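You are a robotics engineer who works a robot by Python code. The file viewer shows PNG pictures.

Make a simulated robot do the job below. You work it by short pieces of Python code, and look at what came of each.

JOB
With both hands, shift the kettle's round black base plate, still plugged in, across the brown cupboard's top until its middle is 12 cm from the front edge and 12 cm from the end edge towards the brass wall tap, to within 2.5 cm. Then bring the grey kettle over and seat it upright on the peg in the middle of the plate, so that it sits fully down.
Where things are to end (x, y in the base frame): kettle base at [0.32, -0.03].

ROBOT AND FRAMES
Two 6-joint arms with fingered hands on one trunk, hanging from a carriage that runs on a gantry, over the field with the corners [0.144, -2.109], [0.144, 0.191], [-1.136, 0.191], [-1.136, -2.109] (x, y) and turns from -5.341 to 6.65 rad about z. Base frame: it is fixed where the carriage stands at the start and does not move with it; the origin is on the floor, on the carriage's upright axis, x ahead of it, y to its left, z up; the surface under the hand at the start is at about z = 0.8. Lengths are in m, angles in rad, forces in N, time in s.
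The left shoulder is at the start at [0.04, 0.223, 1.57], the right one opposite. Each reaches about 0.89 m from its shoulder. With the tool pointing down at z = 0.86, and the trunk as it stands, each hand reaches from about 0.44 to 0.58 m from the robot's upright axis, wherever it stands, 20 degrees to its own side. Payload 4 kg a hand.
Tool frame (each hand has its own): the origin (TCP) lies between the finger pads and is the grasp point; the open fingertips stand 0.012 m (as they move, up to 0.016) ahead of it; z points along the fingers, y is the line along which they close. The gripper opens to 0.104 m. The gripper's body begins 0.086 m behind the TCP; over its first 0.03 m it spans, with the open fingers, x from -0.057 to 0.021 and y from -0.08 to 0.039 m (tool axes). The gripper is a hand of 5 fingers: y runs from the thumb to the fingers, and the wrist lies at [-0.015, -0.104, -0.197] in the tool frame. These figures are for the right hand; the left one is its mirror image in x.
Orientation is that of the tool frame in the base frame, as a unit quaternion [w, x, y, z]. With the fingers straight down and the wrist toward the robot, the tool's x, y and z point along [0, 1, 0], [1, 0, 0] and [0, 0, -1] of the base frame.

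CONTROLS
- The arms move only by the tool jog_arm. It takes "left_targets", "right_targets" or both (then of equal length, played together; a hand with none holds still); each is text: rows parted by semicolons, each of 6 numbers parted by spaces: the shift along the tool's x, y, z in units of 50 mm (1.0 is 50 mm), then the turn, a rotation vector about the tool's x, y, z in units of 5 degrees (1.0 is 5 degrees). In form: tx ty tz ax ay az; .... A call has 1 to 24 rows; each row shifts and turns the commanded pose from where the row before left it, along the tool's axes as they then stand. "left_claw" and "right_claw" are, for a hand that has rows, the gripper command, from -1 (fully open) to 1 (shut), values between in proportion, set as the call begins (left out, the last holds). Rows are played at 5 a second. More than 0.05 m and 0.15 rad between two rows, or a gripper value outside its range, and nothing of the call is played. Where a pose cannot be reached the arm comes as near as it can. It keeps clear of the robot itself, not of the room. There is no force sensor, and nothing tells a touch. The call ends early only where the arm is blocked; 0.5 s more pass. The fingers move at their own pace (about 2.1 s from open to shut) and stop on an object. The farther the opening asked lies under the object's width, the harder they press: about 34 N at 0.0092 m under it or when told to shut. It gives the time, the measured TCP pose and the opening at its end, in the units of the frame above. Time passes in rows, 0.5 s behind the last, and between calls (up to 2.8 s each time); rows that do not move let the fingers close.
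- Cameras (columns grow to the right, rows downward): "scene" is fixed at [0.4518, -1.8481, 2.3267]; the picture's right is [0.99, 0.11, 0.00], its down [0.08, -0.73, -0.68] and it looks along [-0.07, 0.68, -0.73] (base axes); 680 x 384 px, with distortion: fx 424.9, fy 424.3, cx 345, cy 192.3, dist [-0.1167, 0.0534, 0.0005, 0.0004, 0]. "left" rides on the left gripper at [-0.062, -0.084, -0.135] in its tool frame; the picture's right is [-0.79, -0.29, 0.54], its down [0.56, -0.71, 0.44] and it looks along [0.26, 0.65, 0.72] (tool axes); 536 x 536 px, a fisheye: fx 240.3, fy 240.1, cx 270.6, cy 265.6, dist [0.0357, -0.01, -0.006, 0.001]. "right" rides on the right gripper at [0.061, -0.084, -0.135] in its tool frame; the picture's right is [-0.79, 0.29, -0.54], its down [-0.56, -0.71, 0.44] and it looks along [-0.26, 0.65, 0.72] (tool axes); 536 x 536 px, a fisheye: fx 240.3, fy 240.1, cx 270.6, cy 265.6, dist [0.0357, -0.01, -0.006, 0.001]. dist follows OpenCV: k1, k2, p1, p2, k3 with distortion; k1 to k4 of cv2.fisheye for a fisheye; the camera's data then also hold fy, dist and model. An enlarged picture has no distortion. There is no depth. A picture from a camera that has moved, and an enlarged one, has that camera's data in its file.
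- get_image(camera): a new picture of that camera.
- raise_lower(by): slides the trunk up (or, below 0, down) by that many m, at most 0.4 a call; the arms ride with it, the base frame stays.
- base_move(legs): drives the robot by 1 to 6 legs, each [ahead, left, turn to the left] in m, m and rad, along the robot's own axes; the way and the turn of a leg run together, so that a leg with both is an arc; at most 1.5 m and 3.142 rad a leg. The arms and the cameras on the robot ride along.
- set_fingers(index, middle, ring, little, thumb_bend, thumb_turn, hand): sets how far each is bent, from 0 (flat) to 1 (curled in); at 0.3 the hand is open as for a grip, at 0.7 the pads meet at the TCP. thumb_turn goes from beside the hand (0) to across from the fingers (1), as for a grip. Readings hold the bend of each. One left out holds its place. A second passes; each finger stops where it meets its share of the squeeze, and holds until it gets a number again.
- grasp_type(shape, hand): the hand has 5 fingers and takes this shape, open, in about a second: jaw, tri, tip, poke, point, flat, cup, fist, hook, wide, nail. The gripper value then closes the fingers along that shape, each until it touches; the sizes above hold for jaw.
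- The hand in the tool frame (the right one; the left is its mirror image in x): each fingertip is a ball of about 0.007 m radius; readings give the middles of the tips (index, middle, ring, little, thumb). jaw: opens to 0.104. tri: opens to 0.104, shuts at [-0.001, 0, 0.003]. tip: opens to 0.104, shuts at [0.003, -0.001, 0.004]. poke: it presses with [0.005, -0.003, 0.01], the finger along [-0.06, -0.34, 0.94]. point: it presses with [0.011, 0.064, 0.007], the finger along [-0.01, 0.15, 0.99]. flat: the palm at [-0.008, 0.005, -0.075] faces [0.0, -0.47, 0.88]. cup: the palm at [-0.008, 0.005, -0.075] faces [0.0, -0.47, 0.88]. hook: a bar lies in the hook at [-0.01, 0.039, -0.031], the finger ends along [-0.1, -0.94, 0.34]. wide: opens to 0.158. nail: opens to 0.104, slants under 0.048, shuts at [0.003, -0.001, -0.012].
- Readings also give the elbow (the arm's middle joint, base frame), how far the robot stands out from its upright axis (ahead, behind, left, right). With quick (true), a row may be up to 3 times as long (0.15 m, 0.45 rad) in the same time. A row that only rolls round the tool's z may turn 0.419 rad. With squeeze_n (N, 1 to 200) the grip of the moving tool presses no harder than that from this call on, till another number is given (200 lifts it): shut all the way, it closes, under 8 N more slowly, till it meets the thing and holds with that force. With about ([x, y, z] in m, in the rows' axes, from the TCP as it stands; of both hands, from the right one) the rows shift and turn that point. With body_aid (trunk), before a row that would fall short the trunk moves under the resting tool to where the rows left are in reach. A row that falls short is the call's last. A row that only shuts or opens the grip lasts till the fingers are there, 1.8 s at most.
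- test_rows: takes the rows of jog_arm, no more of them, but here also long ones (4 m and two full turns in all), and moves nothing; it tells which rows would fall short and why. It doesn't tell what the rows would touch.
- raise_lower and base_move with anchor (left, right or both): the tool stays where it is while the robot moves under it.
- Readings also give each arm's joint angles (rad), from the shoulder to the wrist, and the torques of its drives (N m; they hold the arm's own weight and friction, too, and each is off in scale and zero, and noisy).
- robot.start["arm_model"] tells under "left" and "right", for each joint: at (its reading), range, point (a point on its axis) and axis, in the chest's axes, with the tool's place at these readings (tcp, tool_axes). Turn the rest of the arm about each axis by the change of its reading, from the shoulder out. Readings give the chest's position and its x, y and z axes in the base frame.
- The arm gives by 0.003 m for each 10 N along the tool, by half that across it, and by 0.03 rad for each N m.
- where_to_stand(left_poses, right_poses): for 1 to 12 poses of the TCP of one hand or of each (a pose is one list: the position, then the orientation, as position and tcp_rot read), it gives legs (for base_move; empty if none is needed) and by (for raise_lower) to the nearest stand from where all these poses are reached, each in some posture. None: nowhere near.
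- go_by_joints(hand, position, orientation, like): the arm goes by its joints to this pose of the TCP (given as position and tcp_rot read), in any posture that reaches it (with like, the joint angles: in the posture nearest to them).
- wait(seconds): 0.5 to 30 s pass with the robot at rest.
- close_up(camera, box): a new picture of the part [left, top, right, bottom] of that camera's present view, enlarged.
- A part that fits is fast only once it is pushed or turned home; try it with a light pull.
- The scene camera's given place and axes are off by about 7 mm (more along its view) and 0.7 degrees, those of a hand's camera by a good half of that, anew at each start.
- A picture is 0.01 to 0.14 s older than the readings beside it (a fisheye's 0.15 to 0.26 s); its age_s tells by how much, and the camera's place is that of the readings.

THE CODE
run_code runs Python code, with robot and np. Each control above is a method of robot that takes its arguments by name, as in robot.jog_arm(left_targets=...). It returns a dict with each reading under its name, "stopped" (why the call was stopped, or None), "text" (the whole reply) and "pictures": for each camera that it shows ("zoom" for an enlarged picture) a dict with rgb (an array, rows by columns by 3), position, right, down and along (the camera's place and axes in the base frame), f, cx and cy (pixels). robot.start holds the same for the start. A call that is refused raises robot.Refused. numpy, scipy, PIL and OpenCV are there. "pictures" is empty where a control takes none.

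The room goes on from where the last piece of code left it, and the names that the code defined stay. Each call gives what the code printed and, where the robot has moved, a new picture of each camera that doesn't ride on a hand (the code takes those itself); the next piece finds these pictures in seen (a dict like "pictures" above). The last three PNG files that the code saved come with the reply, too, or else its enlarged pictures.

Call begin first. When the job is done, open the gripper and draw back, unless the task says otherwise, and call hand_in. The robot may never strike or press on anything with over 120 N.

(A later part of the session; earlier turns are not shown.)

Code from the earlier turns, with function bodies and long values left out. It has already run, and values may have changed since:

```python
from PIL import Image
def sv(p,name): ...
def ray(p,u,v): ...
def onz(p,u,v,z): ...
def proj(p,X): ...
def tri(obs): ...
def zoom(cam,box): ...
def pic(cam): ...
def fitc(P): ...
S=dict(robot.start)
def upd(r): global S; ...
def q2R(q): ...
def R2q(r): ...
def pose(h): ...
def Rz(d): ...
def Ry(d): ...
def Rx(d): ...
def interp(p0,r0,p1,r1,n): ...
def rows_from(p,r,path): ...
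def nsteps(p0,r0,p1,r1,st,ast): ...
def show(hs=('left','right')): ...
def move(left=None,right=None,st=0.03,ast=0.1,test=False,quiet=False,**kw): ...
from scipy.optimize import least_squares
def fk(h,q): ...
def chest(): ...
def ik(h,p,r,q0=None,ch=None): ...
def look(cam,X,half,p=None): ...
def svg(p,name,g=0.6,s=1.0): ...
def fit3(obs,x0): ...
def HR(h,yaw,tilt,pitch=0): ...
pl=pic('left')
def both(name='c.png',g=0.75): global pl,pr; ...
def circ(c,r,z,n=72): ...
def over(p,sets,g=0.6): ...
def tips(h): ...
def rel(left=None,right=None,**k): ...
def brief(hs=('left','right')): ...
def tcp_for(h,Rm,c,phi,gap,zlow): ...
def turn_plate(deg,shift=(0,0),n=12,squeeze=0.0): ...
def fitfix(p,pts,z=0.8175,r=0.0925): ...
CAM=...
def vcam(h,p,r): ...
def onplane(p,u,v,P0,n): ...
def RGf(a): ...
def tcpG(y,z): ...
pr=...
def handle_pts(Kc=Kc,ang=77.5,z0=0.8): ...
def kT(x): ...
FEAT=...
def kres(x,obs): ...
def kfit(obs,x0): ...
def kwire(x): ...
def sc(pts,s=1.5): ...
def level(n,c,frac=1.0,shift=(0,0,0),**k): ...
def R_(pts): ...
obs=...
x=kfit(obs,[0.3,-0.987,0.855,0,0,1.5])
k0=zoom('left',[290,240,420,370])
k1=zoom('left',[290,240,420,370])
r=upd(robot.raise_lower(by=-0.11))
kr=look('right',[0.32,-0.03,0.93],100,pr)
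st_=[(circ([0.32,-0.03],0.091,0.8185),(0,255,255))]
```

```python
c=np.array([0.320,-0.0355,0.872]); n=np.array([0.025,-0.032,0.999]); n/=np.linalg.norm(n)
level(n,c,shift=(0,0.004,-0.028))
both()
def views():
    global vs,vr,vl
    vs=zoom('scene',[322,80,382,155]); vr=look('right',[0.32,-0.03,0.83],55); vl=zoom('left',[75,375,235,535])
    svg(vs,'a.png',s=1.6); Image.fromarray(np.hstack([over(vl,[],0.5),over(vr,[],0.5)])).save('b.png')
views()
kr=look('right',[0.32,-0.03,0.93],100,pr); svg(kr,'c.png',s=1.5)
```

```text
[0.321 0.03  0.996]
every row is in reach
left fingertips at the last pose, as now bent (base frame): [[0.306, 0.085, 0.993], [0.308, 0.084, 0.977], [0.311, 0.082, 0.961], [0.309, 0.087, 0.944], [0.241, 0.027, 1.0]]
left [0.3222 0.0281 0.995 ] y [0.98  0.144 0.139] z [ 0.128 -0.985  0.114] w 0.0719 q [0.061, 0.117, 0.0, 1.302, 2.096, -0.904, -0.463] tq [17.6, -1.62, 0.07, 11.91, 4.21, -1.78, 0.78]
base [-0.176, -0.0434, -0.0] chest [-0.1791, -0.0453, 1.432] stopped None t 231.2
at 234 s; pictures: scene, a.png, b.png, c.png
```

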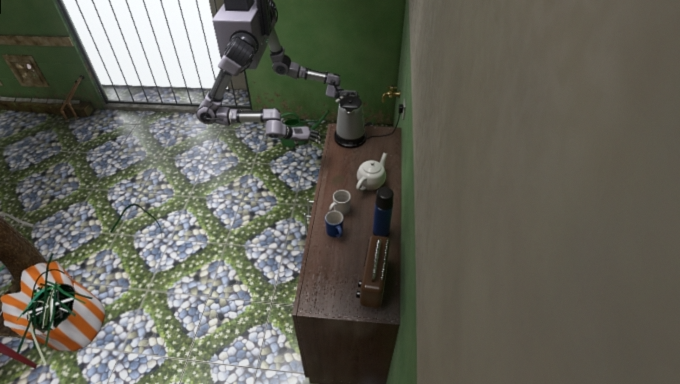

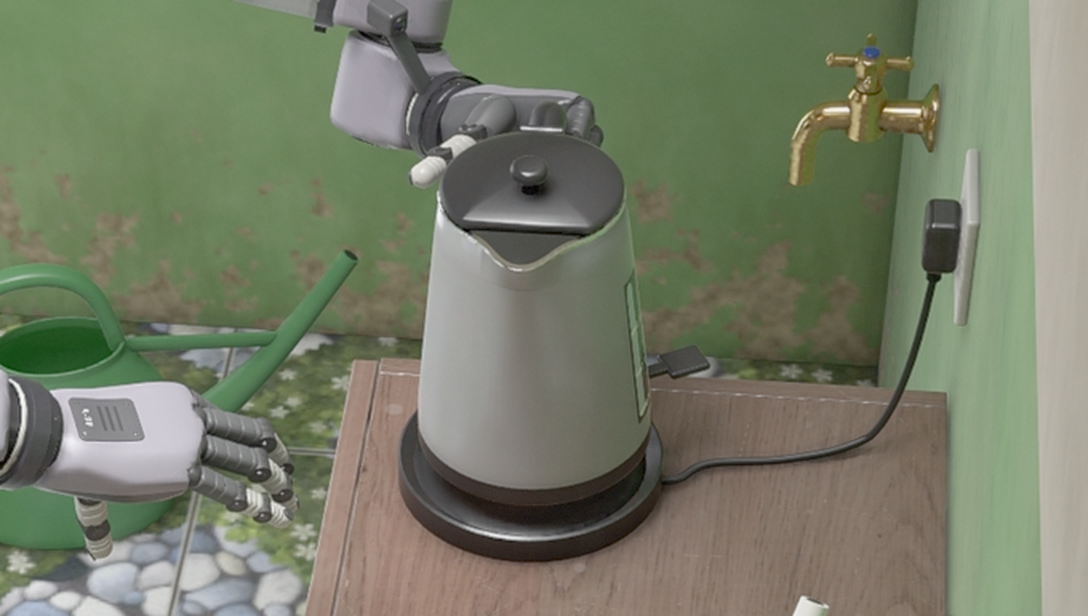

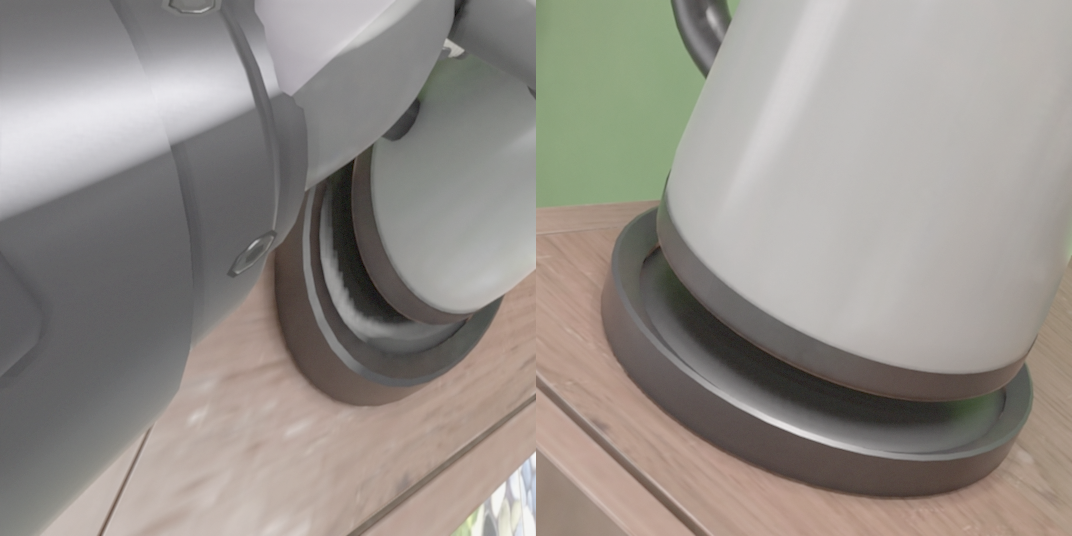

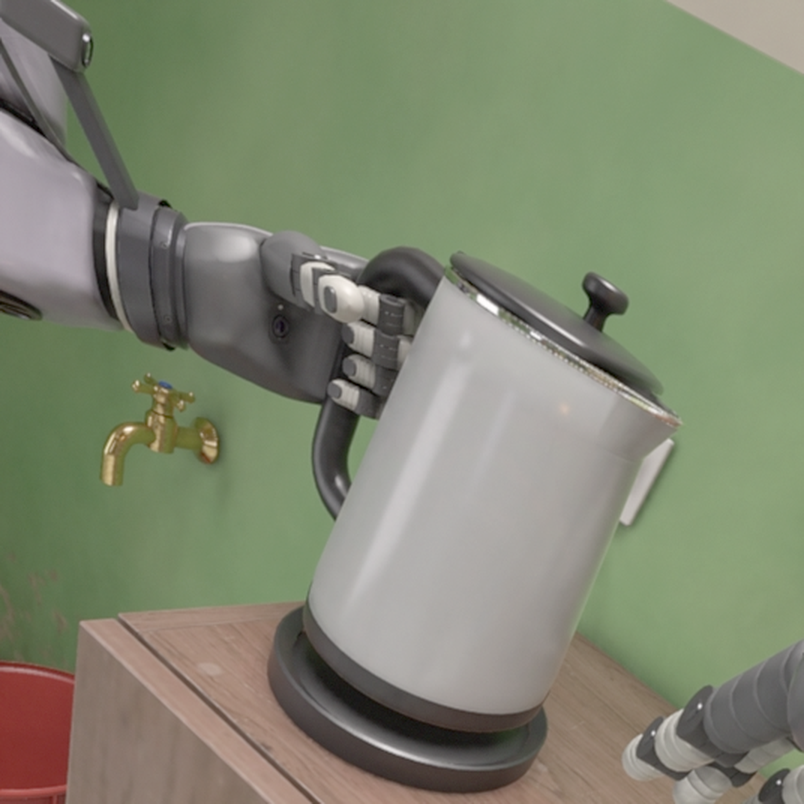

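```python
def cdist(p,u,v,P):
    o,d=ray(p,u,v); e=np.linalg.norm(np.cross(P-o,d),axis=1); return e.min()
def corr(p,top,bot,rp=0.0912,zt=0.8212):
    PT=circ([0.32,-0.03],rp,zt,1440);PB=circ([0.32,-0.03],rp,0.8005,1440)
    def f(t):
        q=dict(p); q['position']=np.array(p['position'])+t
        return np.r_[[cdist(q,u,v,PT) for u,v in top],[cdist(q,u,v,PB) for u,v in bot],t*0.03]
    best=min((least_squares(f,t0,x_scale=0.01) for t0 in (np.zeros(3)+1e-4,np.array([0.03,-0.02,0]))),key=lambda s:s.cost)
    print('corr',best.x.round(4),np.abs(best.fun).max().round(4)); return best.x
def shifted(p,t):
    q=dict(p); q['position']=np.array(p['position'])+t; return q
tr=corr(vr,R_([(612,262),(622,232),(625,310),(670,364),(740,410),(820,441),(900,456),(970,454),(1018,436),(1033,400)]),R_([(602,320),(625,372),(690,428),(780,473),(860,492),(930,496),(985,482)]))
tl=corr(vl,[(303,235),(308,290),(330,345),(365,377),(405,386),(450,368),(490,325)],[(276,280),(285,340),(315,385),(360,405),(400,399)])
ts=corr(vs,sc([(400,455),(408,490),(450,523),(520,541),(590,533),(640,507),(661,465),(655,430),(410,422)],1.6),sc([(405,505),(450,543),(520,560),(590,553),(645,522)],1.6))
VR,VL,VS,KR,PL=shifted(vr,tr),shifted(vl,tl),shifted(vs,ts),shifted(kr,tr),shifted(pl,tl)
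FEAT['foot']=('c',0.0785,0.001);FEAT['band']=('c',0.0795,0.012)
obs=[(VR,'foot',R_([(660,245),(685,290),(740,335),(820,378),(900,399),(960,402),(1005,389)])),(VR,'band',R_([(668,205),(700,262),(760,311),(840,351),(920,371),(980,373),(1020,360)])),
(VL,'foot',[(352,200),(360,255),(385,300),(415,320),(445,325)]),(VL,'band',[(371,170),(377,230),(400,278),(430,305),(465,314)]),
(VS,'foot',sc([(425,462),(460,490),(520,504),(580,499),(630,473)],1.6)),(VS,'band',sc([(420,435),(455,472),(520,489),(580,484),(635,455)],1.6)),
(VS,'lid',sc([(442,195),(455,157),(490,136),(570,135),(610,160),(625,195)],1.6)),(VS,'knob',sc([(529,167)],1.6)),(VS,'spout',sc([(515,271)],1.6)),
(KR,'knob',sc([(606,290)])),(KR,'spout',sc([(682,423)])),(KR,'sil',sc([(430,303),(370,445),(320,563),(625,503),(590,592),(555,680)])),(VS,'sil',sc([(435,230),(421,380),(630,225),(648,385)],1.6))]
x=kfit(obs,[0.32,-0.03,0.84,0,0,1.5])
print(kres(x,obs).round(4))
Image.fromarray(np.hstack([over(VL,[(kwire(x),(255,0,0))]),over(VR,[(kwire(x),(255,0,0))])])).save('b.png')
Image.fromarray(over(VS,[(kwire(x),(255,0,0))])).save('a.png')
```

```text
corr [-0.0029  0.0055  0.0014] 0.0013
corr [ 0.0025 -0.0002  0.0009] 0.0006
corr [ 0.0354 -0.037   0.0102] 0.0022
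foot [ 0.3201 -0.0308  0.8416] axis [-0.007  0.025  1.   ] tilt 1.5 yaw 88.2 rms 0.002 lowest 0.8395
[ 0.0016  0.0028  0.0028  0.0036  0.0032  0.0029  0.0017  0.0011  0.0004
  0.0004  0.0009  0.0003  0.0002  0.0012  0.0029  0.0028  0.0023  0.0012
  0.0004  0.0002  0.0002  0.0004  0.0009  0.001   0.0016  0.0021  0.0016
  0.0024  0.0028  0.0012  0.0003  0.0003  0.0004  0.0018  0.0002  0.0031
  0.0055  0.0054  0.0017  0.001   0.0033  0.0008  0.0007  0.0014  0.0006
  0.0007  0.001  -0.0015 -0.0028  0.0012 -0.0031 -0.0015 -0.0028 -0.0016
 -0.0003  0.0007 -0.0007 -0.0025 -0.0002 -0.002   0.0004  0.0019]
at 234 s; pictures: b.png, a.png
```

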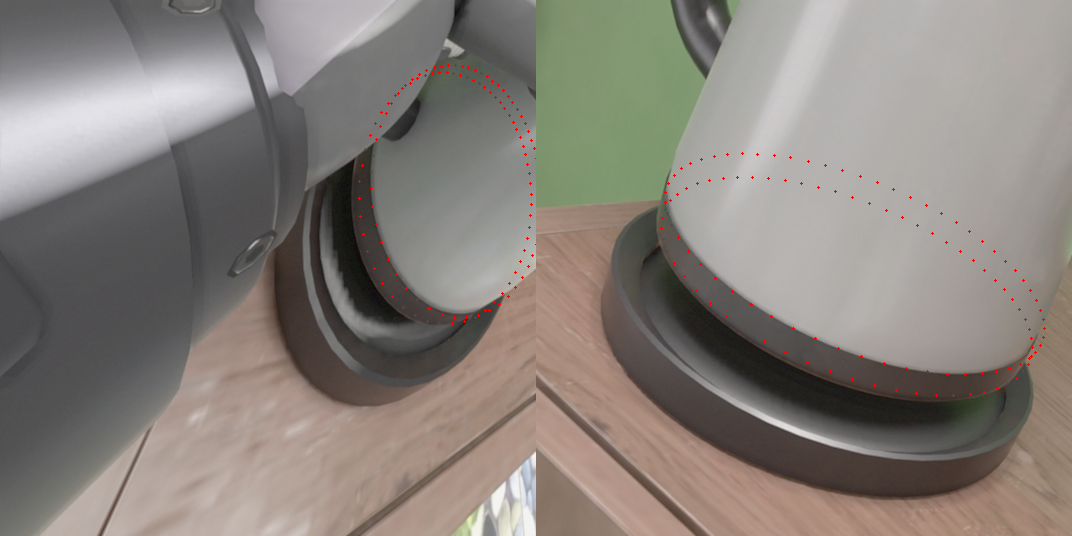

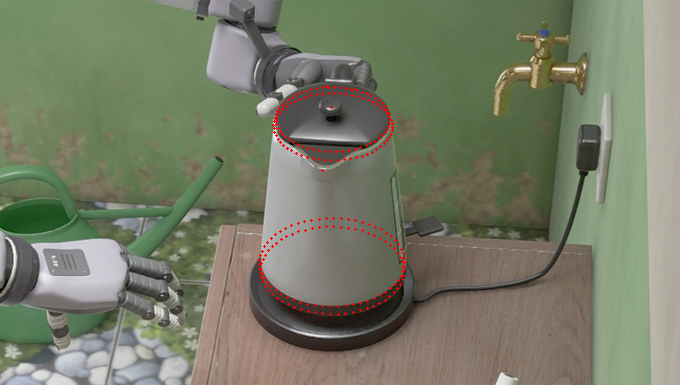

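```python
rel([0,0,-0.012],None,st=0.002,quiet=True); brief(['left'])
vr0=look('right',[0.32,-0.03,0.83],55)
for i in range(7):
    rel([0,0,-0.0025],None,quiet=True); brief(['left'])
    if S['left_joint torques'][4]<2.6: break
views()
Image.fromarray(np.hstack([over(vr0,[],0.5),over(vr,[],0.5)])).save('c.png')
```

```text
l [0.3231 0.0285 0.983 ] tipz [0.981 0.965 0.95  0.932 0.989] tq [16.5 -1.9 12.1  4.2 -1.8  0.8]
l [0.3217 0.0294 0.9803] tipz [0.978 0.963 0.947 0.93  0.986] tq [16.6 -1.8 11.8  4.2 -1.9  0.7]
l [0.3213 0.0279 0.9786] tipz [0.977 0.961 0.946 0.928 0.984] tq [17.2 -1.8 11.5  4.3 -2.   0.7]
l [0.3219 0.0281 0.9756] tipz [0.973 0.958 0.943 0.925 0.981] tq [17.5 -0.7 11.6  4.3 -2.1  0.8]
l [0.3228 0.0287 0.9739] tipz [0.971 0.956 0.941 0.923 0.98 ] tq [16.1 -1.6 10.6  3.7 -2.   0.5]
l [0.3241 0.0283 0.9719] tipz [0.969 0.954 0.939 0.921 0.978] tq [12.8 -0.7  8.6  2.5 -1.5  0.2]
at 243 s; pictures: scene, a.png, b.png, c.png
```

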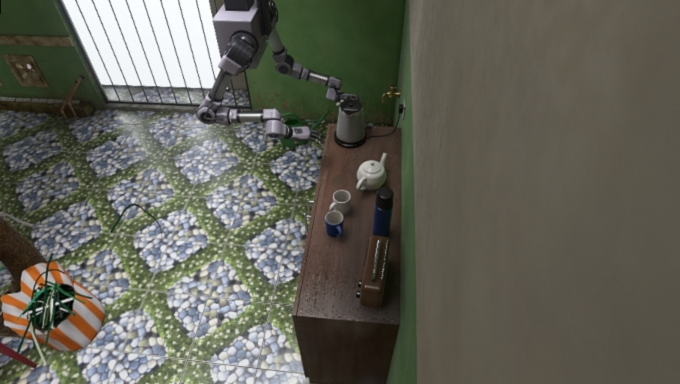

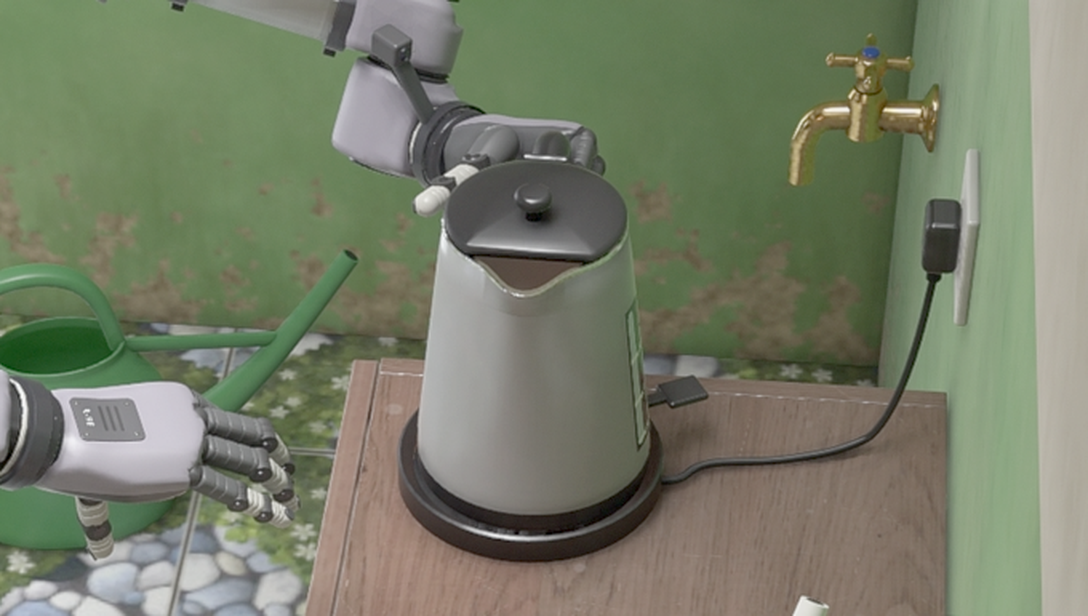

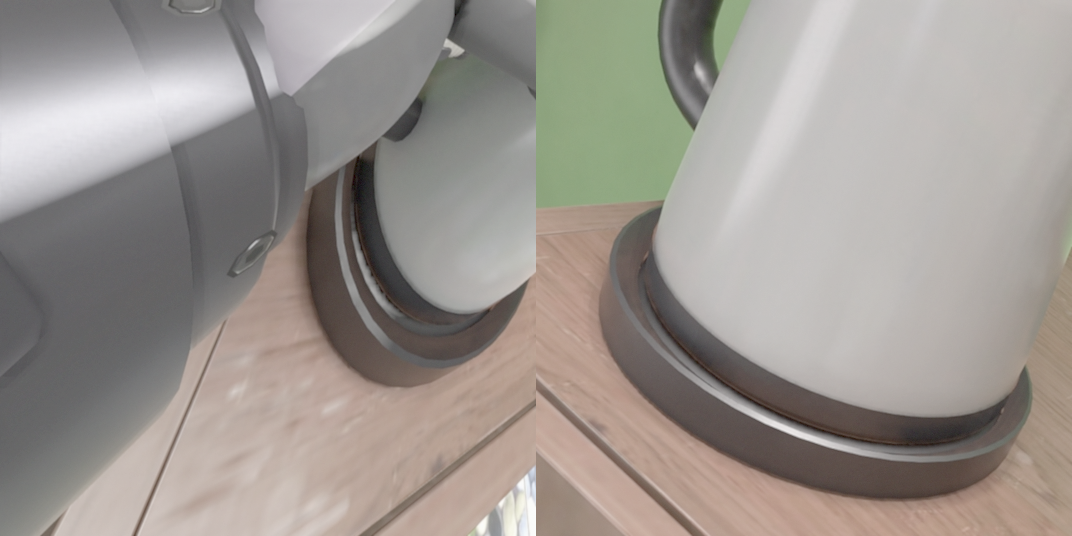

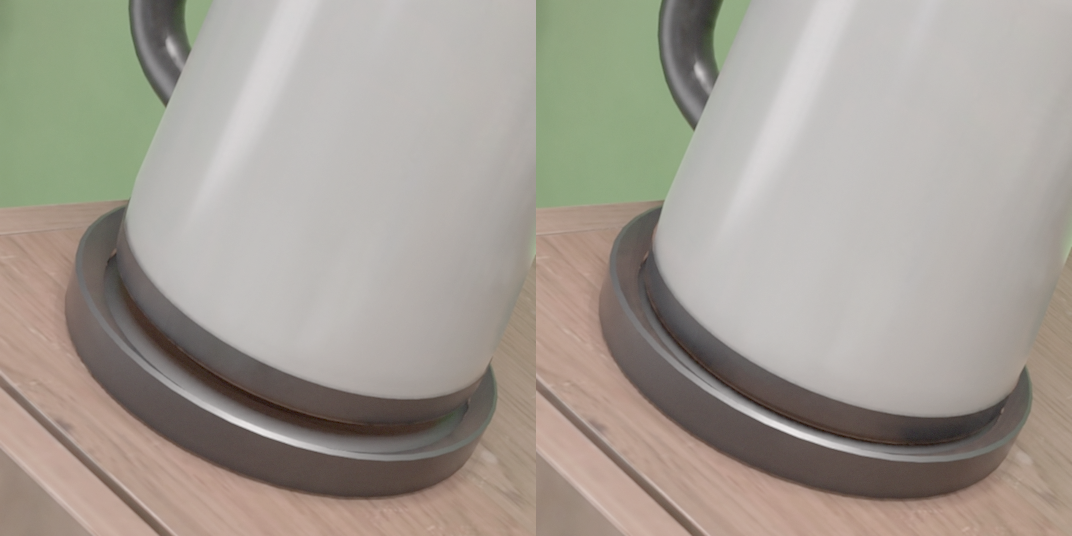

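```python
for i in range(4):
    rel([0,0,-0.002],None,quiet=True); brief(['left']); print(S['left_bend'])
    if S['left_joint torques'][3]<7.0: break
views()
kr=look('right',[0.32,-0.03,0.93],100); svg(kr,'c.png',s=1.5)
```

```text
l [0.3242 0.029  0.9718] tipz [0.969 0.954 0.939 0.921 0.978] tq [ 8.8  1.2  6.   1.1 -0.6 -0. ]
[1.0, 1.0, 0.96, 0.98, 0.0, 0.85]
at 248 s; pictures: scene, a.png, b.png, c.png
```

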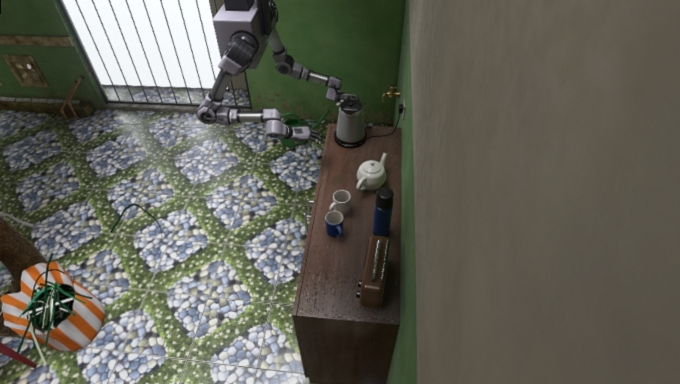

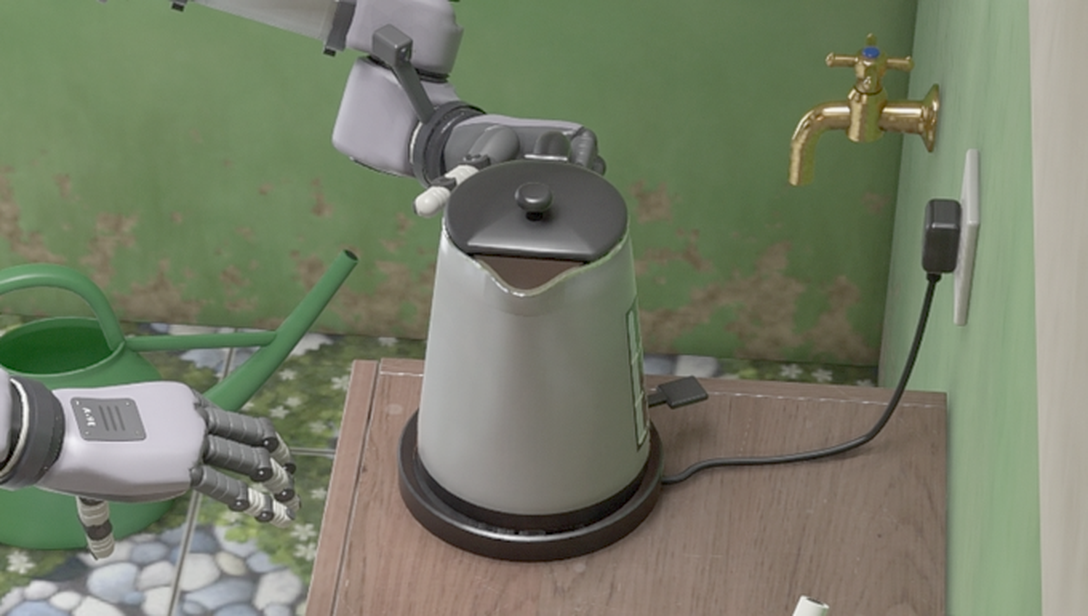

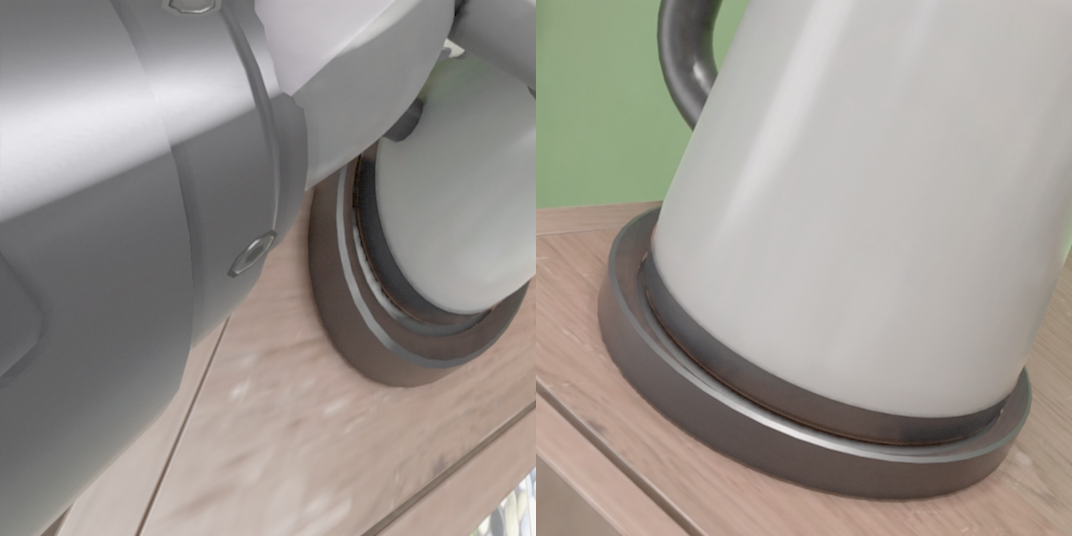

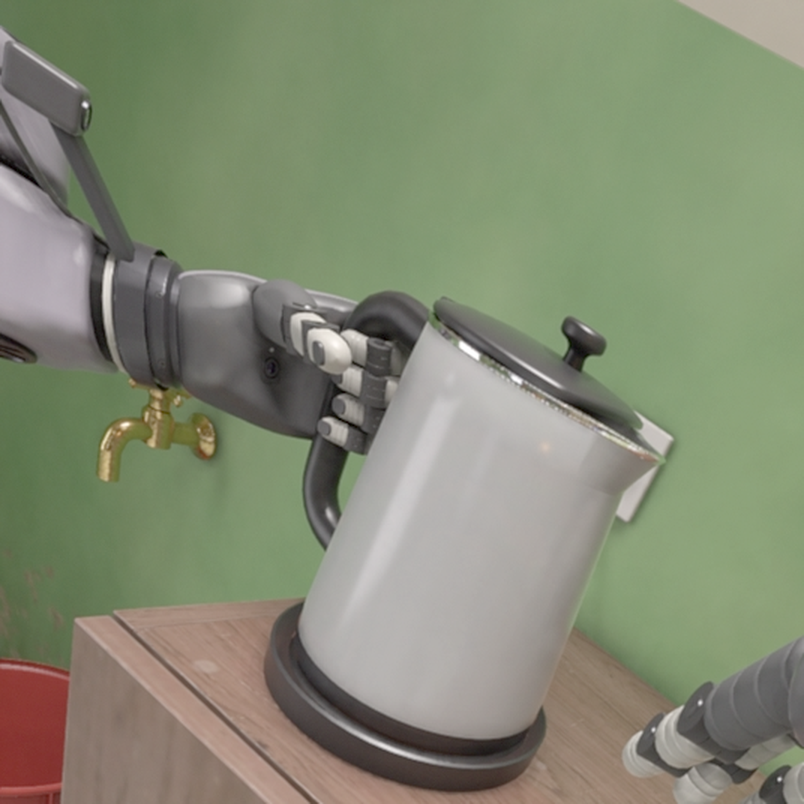

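```python
r=upd(robot.set_fingers(hand='right',thumb_bend=0,index=1,middle=1,ring=1,little=1)); r=upd(robot.wait(seconds=3)); print(S['right_fingertips'],S['right_bend'])
r=upd(robot.set_fingers(hand='right',index=0,middle=0,ring=0.1,little=0)); print(S['t'],S['right_fingertips'],S['right_bend'])
tr_=[S['right_fingertips']]
for i in range(5):
    r=upd(robot.wait(seconds=0.5)); print(S['t'],S['right_fingertips'],S['right_bend']); tr_.append(S['right_fingertips'])
p,rr=pose('left')
def bodygap(X): return np.linalg.norm(X[:,:2]-[0.32,-0.03],axis=1)-(0.0785-(X[:,2]-0.829)*0.019/0.174)-0.007
for T in tr_:
    print(bodygap(p+rr.apply(np.array(T)[:4]*[-1,1,1])).round(3))
```

```text
[[0.005, -0.0184, -0.0288], [-0.0094, -0.0131, -0.0521], [-0.0254, -0.0203, -0.0495], [-0.0384, -0.0223, -0.0416], [-0.0023, -0.0776, -0.0086]] [0.86, 0.97, 0.93, 0.87, 0.0, 0.98]
255.2 [[0.0056, 0.0082, -0.0073], [-0.0102, -0.0031, -0.0289], [-0.0259, -0.0063, -0.0221], [-0.0429, 0.0008, -0.0207], [-0.0023, -0.0776, -0.0086]] [0.73, 0.83, 0.8, 0.74, 0.0, 0.98]
255.7 [[0.0076, 0.0241, -0.0024], [-0.0096, 0.0069, -0.0174], [-0.0275, 0.0061, -0.0124], [-0.0465, 0.0151, -0.0152], [-0.0023, -0.0776, -0.0086]] [0.6, 0.76, 0.73, 0.67, 0.0, 0.98]
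256.2 [[0.009, 0.0418, 0.0001], [-0.009, 0.02, -0.0098], [-0.0287, 0.0222, -0.0053], [-0.0493, 0.0306, -0.0131], [-0.0023, -0.0776, -0.0086]] [0.45, 0.68, 0.62, 0.53, 0.0, 0.98]
256.7 [[0.0103, 0.0604, -0.0026], [-0.0102, 0.036, -0.0039], [-0.0293, 0.039, -0.0021], [-0.0535, 0.0459, -0.0162], [-0.0023, -0.0776, -0.0086]] [0.33, 0.51, 0.46, 0.42, 0.0, 0.98]
257.2 [[0.0128, 0.0769, -0.0113], [-0.0106, 0.053, -0.003], [-0.0312, 0.0575, -0.004], [-0.0559, 0.061, -0.0248], [-0.0023, -0.0776, -0.0086]] [0.18, 0.36, 0.31, 0.23, 0.0, 0.98]
257.7 [[0.013, 0.0889, -0.0187], [-0.01, 0.0712, -0.0067], [-0.0319, 0.0718, -0.0075], [-0.0588, 0.0741, -0.0352], [-0.0023, -0.0776, -0.0086]] [0.08, 0.24, 0.22, 0.0, 0.0, 0.98]
[-0.001  0.014  0.004  0.001]
[ 0.002  0.006 -0.003  0.001]
[ 0.01   0.004 -0.002  0.007]
[0.026 0.008 0.006 0.019]
[0.044 0.019 0.021 0.035]
[0.059 0.035 0.035 0.052]
at 258 s; pictures: scene
```

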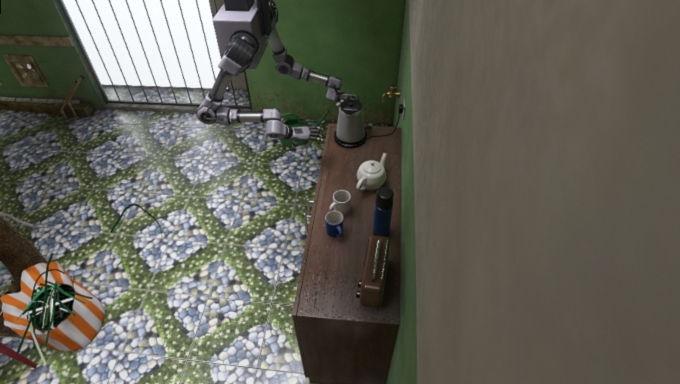

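```python
r=upd(robot.set_fingers(hand='left',index=0,middle=0,ring=0,little=0)); print(S['t'],S['left_fingertips'],S['left_bend']); brief(['left'])
r=upd(robot.jog_arm(left_targets='0 0.04 -0.07 0 0 0; 0 0.04 -0.06 0 0 0')); print(S['t'],S['left_fingertips'],S['left_bend'],bodygap(tips('left')).round(3)); brief(['left'])
r=upd(robot.wait(seconds=0.5)); print(S['t'],S['left_bend'],bodygap(tips('left')).round(3)); brief(['left'])
r=upd(robot.wait(seconds=2.5)); print(S['t'],S['left_fingertips'],S['left_bend']); brief(['left'])
views()
kr=look('right',[0.32,-0.03,0.93],100); svg(kr,'c.png',s=1.5)
```

```text
259.0 [[-0.0067, 0.0056, -0.0244], [0.0097, 0.0071, -0.0191], [0.0273, 0.0103, -0.0235], [0.0437, 0.0021, -0.0341], [-0.0183, -0.0796, -0.0084]] [0.79, 0.77, 0.75, 0.78, 0.0, 0.85]
l [0.323  0.0303 0.9697] tipz [0.974 0.959 0.942 0.923 0.975] tq [10.1  0.2  5.6  1.  -0.8 -0.1]
260.7 [[-0.0123, 0.0733, -0.0135], [0.01, 0.0794, -0.0074], [0.0333, 0.072, -0.0121], [0.0548, 0.0566, -0.0268], [-0.0183, -0.0796, -0.0084]] [0.22, 0.18, 0.22, 0.29, 0.0, 0.85] [0.049 0.048 0.044 0.04  0.031]
l [0.3256 0.0362 0.9678] tipz [0.989 0.968 0.944 0.919 0.973] tq [10.8  1.4  6.3  1.1 -0.6 -0.2]
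261.2 [0.13, 0.12, 0.14, 0.17, 0.01, 0.85] [0.057 0.057 0.052 0.048 0.031]
l [0.3256 0.0362 0.9678] tipz [0.992 0.97  0.946 0.918 0.973] tq [11.   1.5  6.3  1.1 -0.6 -0.2]
263.7 [[-0.0154, 0.0961, -0.0253], [0.0099, 0.1063, -0.0199], [0.0352, 0.097, -0.0239], [0.0587, 0.0743, -0.0362], [-0.0183, -0.0796, -0.0084]] [0.0, 0.0, 0.0, 0.0, 0.01, 0.85]
l [0.3256 0.0362 0.9678] tipz [0.994 0.971 0.944 0.917 0.973] tq [10.7  1.4  6.2  1.1 -0.6 -0.2]
at 264 s; pictures: scene, a.png, b.png, c.png
```

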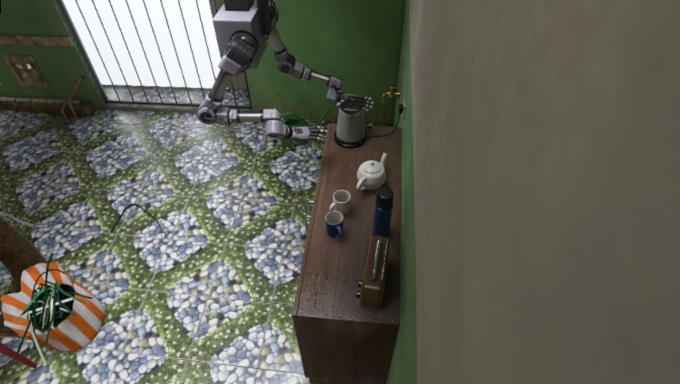

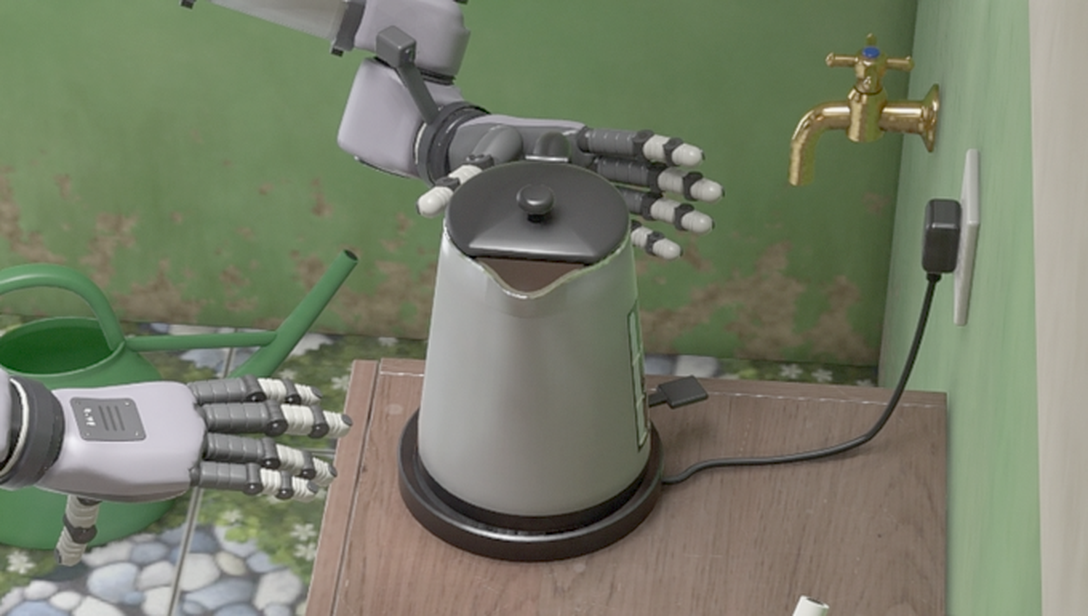

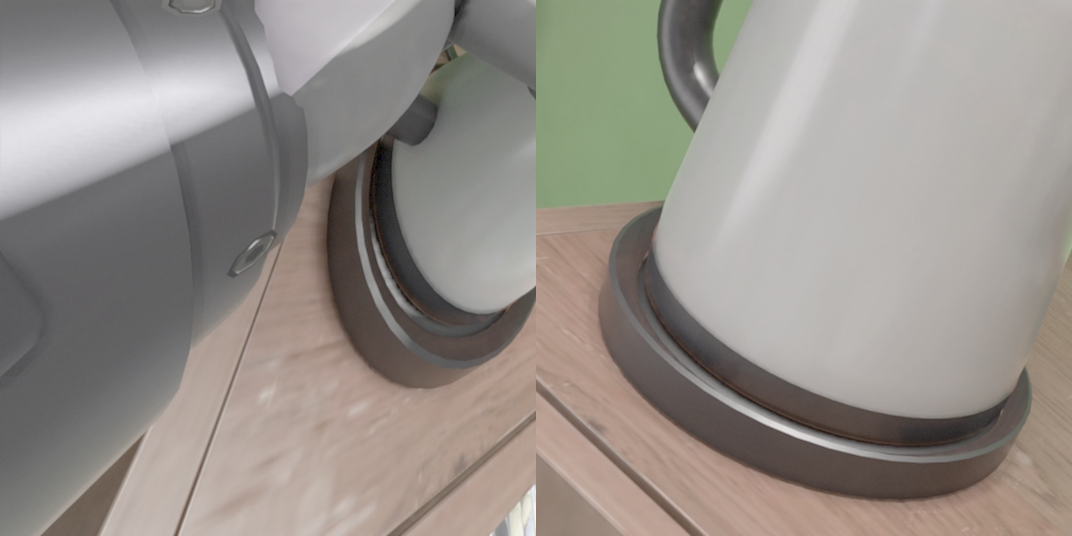

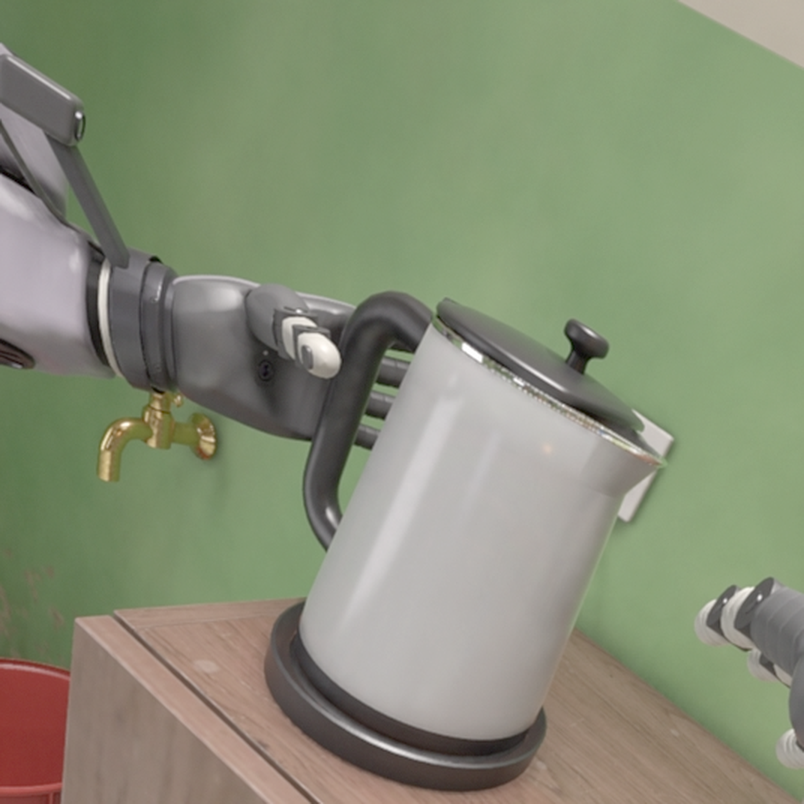

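```python
p,rr=pose('left')
move(left=(p+[0,0.10,0.0],rr),st=0.008,quiet=True); brief(['left'])
tgt=([0.30,0.20,0.97],HR('left',60,25,0))
r=move(left=tgt,test=True)
if 'every row' in r['text']: move(left=tgt,st=0.015,ast=0.06)
both()
vl=look('left',[0.32,-0.03,0.83],55,pl); kl=look('left',[0.32,-0.03,0.92],110,pl)
Image.fromarray(np.hstack([over(vl,[],0.5),over(kl,[],0.5)])).save('b.png')
vs=zoom('scene',[322,80,382,155]); svg(vs,'a.png',s=1.6)
```

```text
l [0.3265 0.1353 0.9671] tipz [0.993 0.971 0.944 0.916 0.973] tq [11.8  5.2  5.6  1.1 -0.6 -0.2]
every row is in reach
left fingertips at the last pose, as now bent (base frame): [[0.334, 0.129, 1.031], [0.361, 0.131, 1.025], [0.378, 0.151, 1.02], [0.388, 0.184, 1.018], [0.244, 0.258, 0.952]]
left [0.3    0.1997 0.9698] y [ 0.499 -0.783  0.371] z [ 0.001 -0.428 -0.904] w 0.1613 q [0.164, 0.445, 0.0, 1.585, 1.426, -1.354, -0.984] tq [11.5, 6.58, 0.02, 6.68, 0.4, 0.51, -0.12]
base [-0.176, -0.0434, -0.0] chest [-0.1784, -0.0437, 1.4307] stopped None t 272.5
at 272 s; pictures: scene, c.png, b.png, a.png
```

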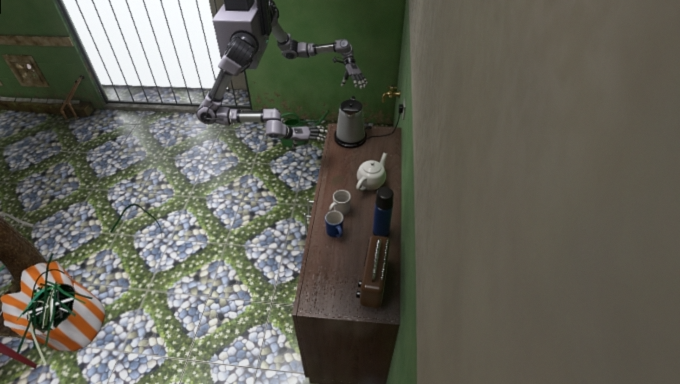

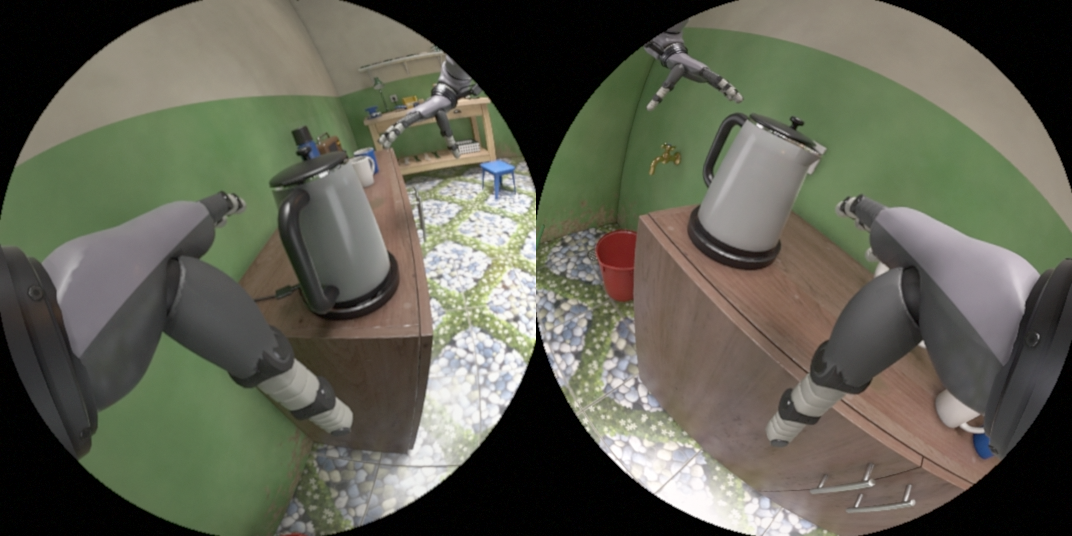

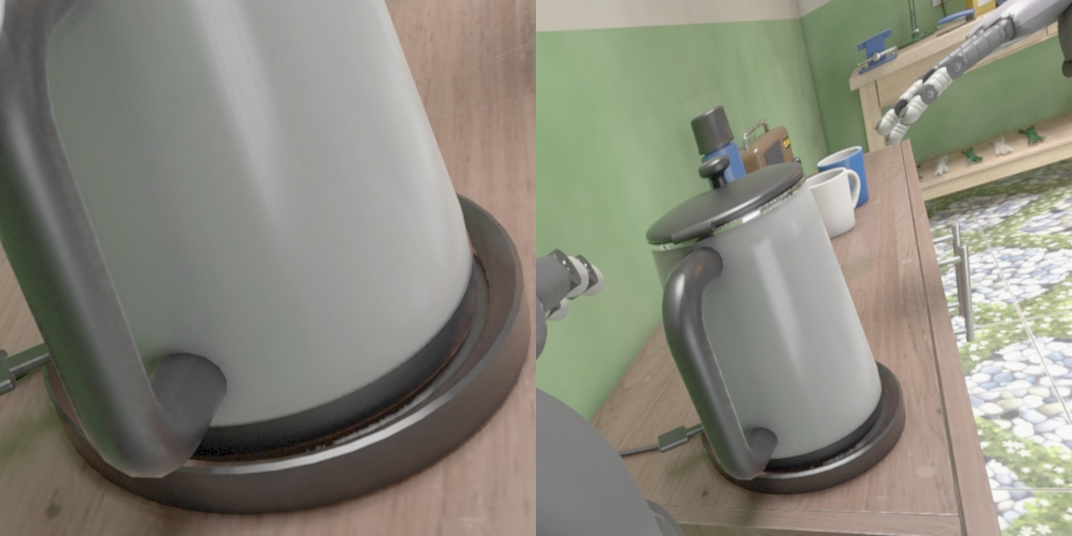

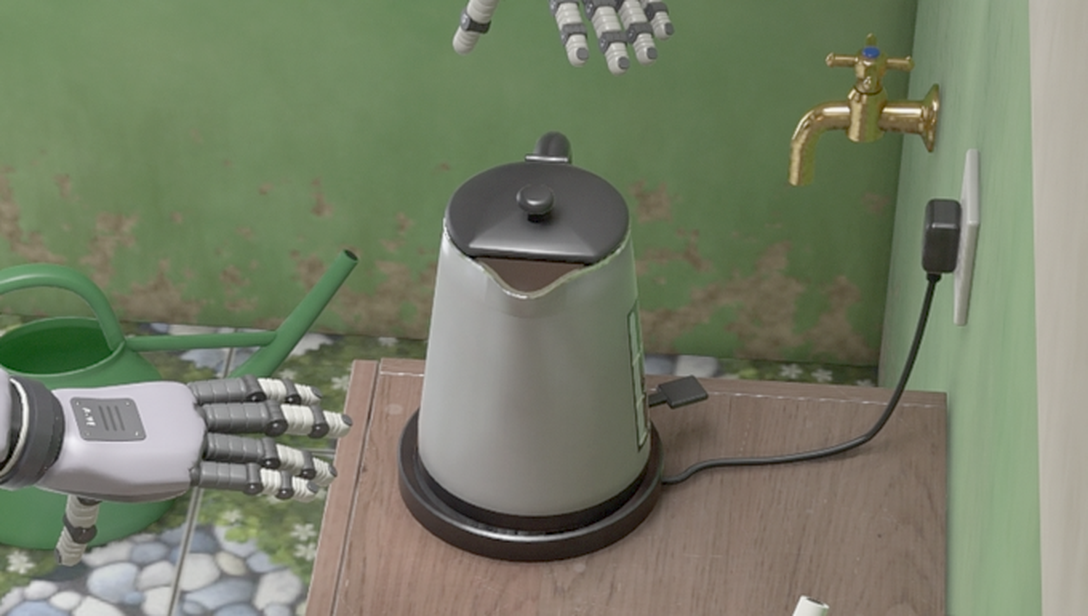

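```python
tr=corr(vr,R_([(609,262),(620,232),(622,310),(667,364),(738,411),(820,443),(900,458),(970,456),(1017,437),(1031,400)]),R_([(599,320),(622,372),(688,429),(778,475),(860,494),(930,498),(984,484)]))
tl=corr(vl,[(46,385),(70,425),(110,455),(200,477),(300,465),(380,438),(450,395),(500,340),(523,280),(505,232),(465,197)],[(75,445),(130,490),(230,513),(320,503),(410,469),(480,418),(525,355)])
VR,VL,VS,KL=shifted(vr,tr),shifted(vl,tl),shifted(vs,ts),shifted(kl,tl)
FEAT['band']=('c',0.078,0.012)
obs=[(VR,'band',R_([(655,250),(685,305),(740,352),(820,395),(900,415),(960,416),(1000,402)])),
(VL,'band',[(215,427),(280,419),(350,392),(410,356),(452,315),(472,270)]),
(VS,'band',sc([(418,460),(450,497),(520,516),(580,511),(635,482)],1.6)),
(VS,'lid',sc([(446,218),(458,184),(495,165),(575,166),(613,187),(630,220)],1.6)),(VS,'knob',sc([(535,197)],1.6)),(VS,'spout',sc([(526,297)],1.6)),
(shifted(kr,tr),'knob',sc([(586,337)])),(shifted(kr,tr),'spout',sc([(665,462)])),(KL,'knob',R_([(714,165)]))]
x=kfit(obs,[0.32,-0.03,0.817,0,0,1.5])
print(kres(x,obs).round(4))
print('plate by left cam',fitfix(vl,[(46,385),(70,425),(110,455),(200,477),(300,465),(380,438),(450,395),(500,340),(523,280),(505,232),(465,197)],z=0.8195,r=0.0912))
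Image.fromarray(np.hstack([over(VL,[(kwire(x),(255,0,0))]),over(VR,[(kwire(x),(255,0,0))])])).save('b.png')
```

```text
corr [-0.0031  0.004   0.0012] 0.0015
corr [-0.0004  0.002   0.0081] 0.0012
foot [ 0.3193 -0.0332  0.8214] axis [0.002 0.034 0.999] tilt 1.9 yaw 92.1 rms 0.0023 lowest 0.8187
[ 0.0005  0.0007  0.0002  0.001   0.0009  0.0006  0.0003  0.0022  0.0023
  0.0013  0.0014  0.0016  0.0009  0.0011  0.0026  0.0021  0.0029  0.0047
  0.0019  0.0022  0.0037  0.004   0.0031  0.0038  0.0007 -0.0011 -0.0017
  0.002   0.0001 -0.0002 -0.0013  0.0021 -0.0022  0.0006 -0.0017 -0.0005
 -0.0026 -0.     -0.007 ]
plate by left cam (array([ 0.3189, -0.0257]), np.float64(0.0031))
at 272 s; pictures: b.png
```

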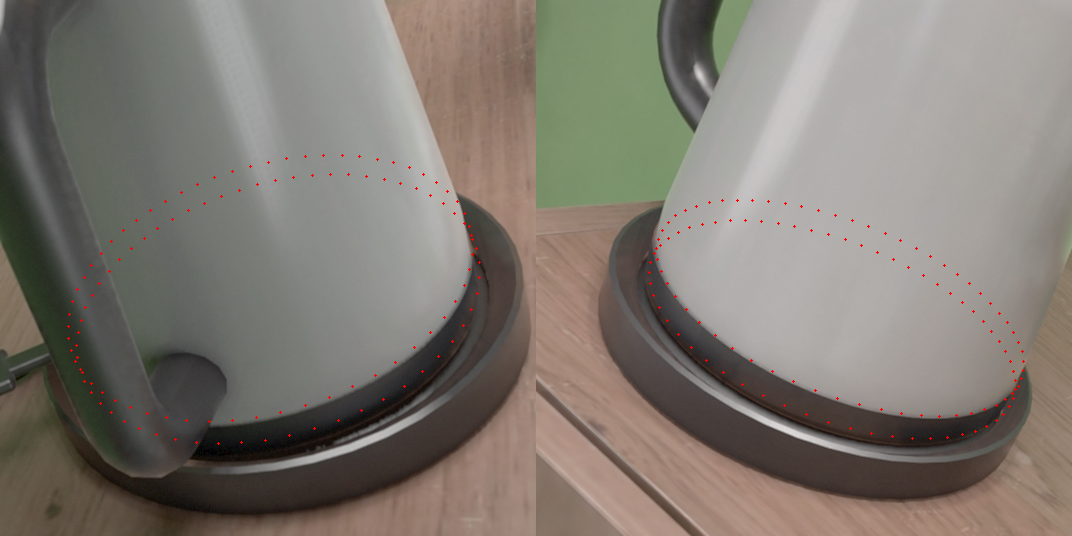

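```python
r=upd(robot.base_move(legs=[[-0.17,0.14,0]])); 
r=upd(robot.grasp_type(shape='jaw',hand='right')); r=upd(robot.grasp_type(shape='jaw',hand='left')); show()
RV=HR('right',5,10,32)
camp=np.array([-0.06,-0.03,0.835]); pv=camp-RV.apply(CAM['right']['p']); print(pv,proj(vcam('right',pv,RV),[[0.32,-0.03,0.81],[0.32,-0.12,0.81],[0.32,-0.03,1.04]]),ik('right',pv,RV)[:2])
r=move(right=(pv,RV),test=True)
if 'every row' in r['text']:
    move(right=(pv,RV),st=0.02)
    pr=pic('right'); fr=look('right',[0.32,-0.03,0.82],60,pr); fk_=look('right',[0.32,-0.03,0.92],95,pr)
    svg(fr,'a.png',0.5,2); svg(fk_,'b.png',0.6,2); sv(pr,'c.png')
```

```text
left [0.1311 0.3412 0.9695] y [ 0.497 -0.784  0.371] z [-0.001 -0.428 -0.904] w 0.1013 q [0.164, 0.445, 0.0, 1.585, 1.426, -1.354, -0.983] tq [11.78, 6.74, 0.22, 6.35, 0.49, 0.43, -0.09]
right [-0.047  -0.1011  0.9384] y [0.885 0.331 0.329] z [ 0.247  0.265 -0.932] w 0.0978 q [-0.667, 0.129, 0.0, 2.255, 0.663, -0.719, -0.504] tq [-1.49, 0.96, 0.01, 7.64, -0.38, 0.78, 0.02]
base [-0.3468, 0.097, 0.002] chest [-0.3485, 0.0971, 1.4317] stopped None t 276.4
[ 0.09084402 -0.05919231  0.76154328] [[284.3278166  212.90263269]
 [331.07786063 243.90628005]
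 [359.91509572  98.00332132]] (array([-0.151,  0.051,  0.   ,  1.23 ,  2.186, -0.25 , -2.114]), 0.0)
every row is in reach
right fingertips at the last pose, as now bent (base frame): [[0.14, -0.044, 0.792], [0.144, -0.064, 0.789], [0.146, -0.085, 0.79], [0.137, -0.112, 0.801], [0.043, -0.064, 0.728]]
right [ 0.0922 -0.0614  0.7603] y [0.837 0.084 0.54 ] z [ 0.523  0.167 -0.836] w 0.0978 q [-0.152, 0.052, 0.0, 1.232, 2.199, -0.246, -2.126] tq [5.54, 0.55, -0.19, 6.27, 0.61, -0.78, 0.05]
base [-0.3468, 0.097, 0.002] chest [-0.3485, 0.0971, 1.4317] stopped None t 279.6
at 280 s; pictures: scene, a.png, b.png, c.png
```

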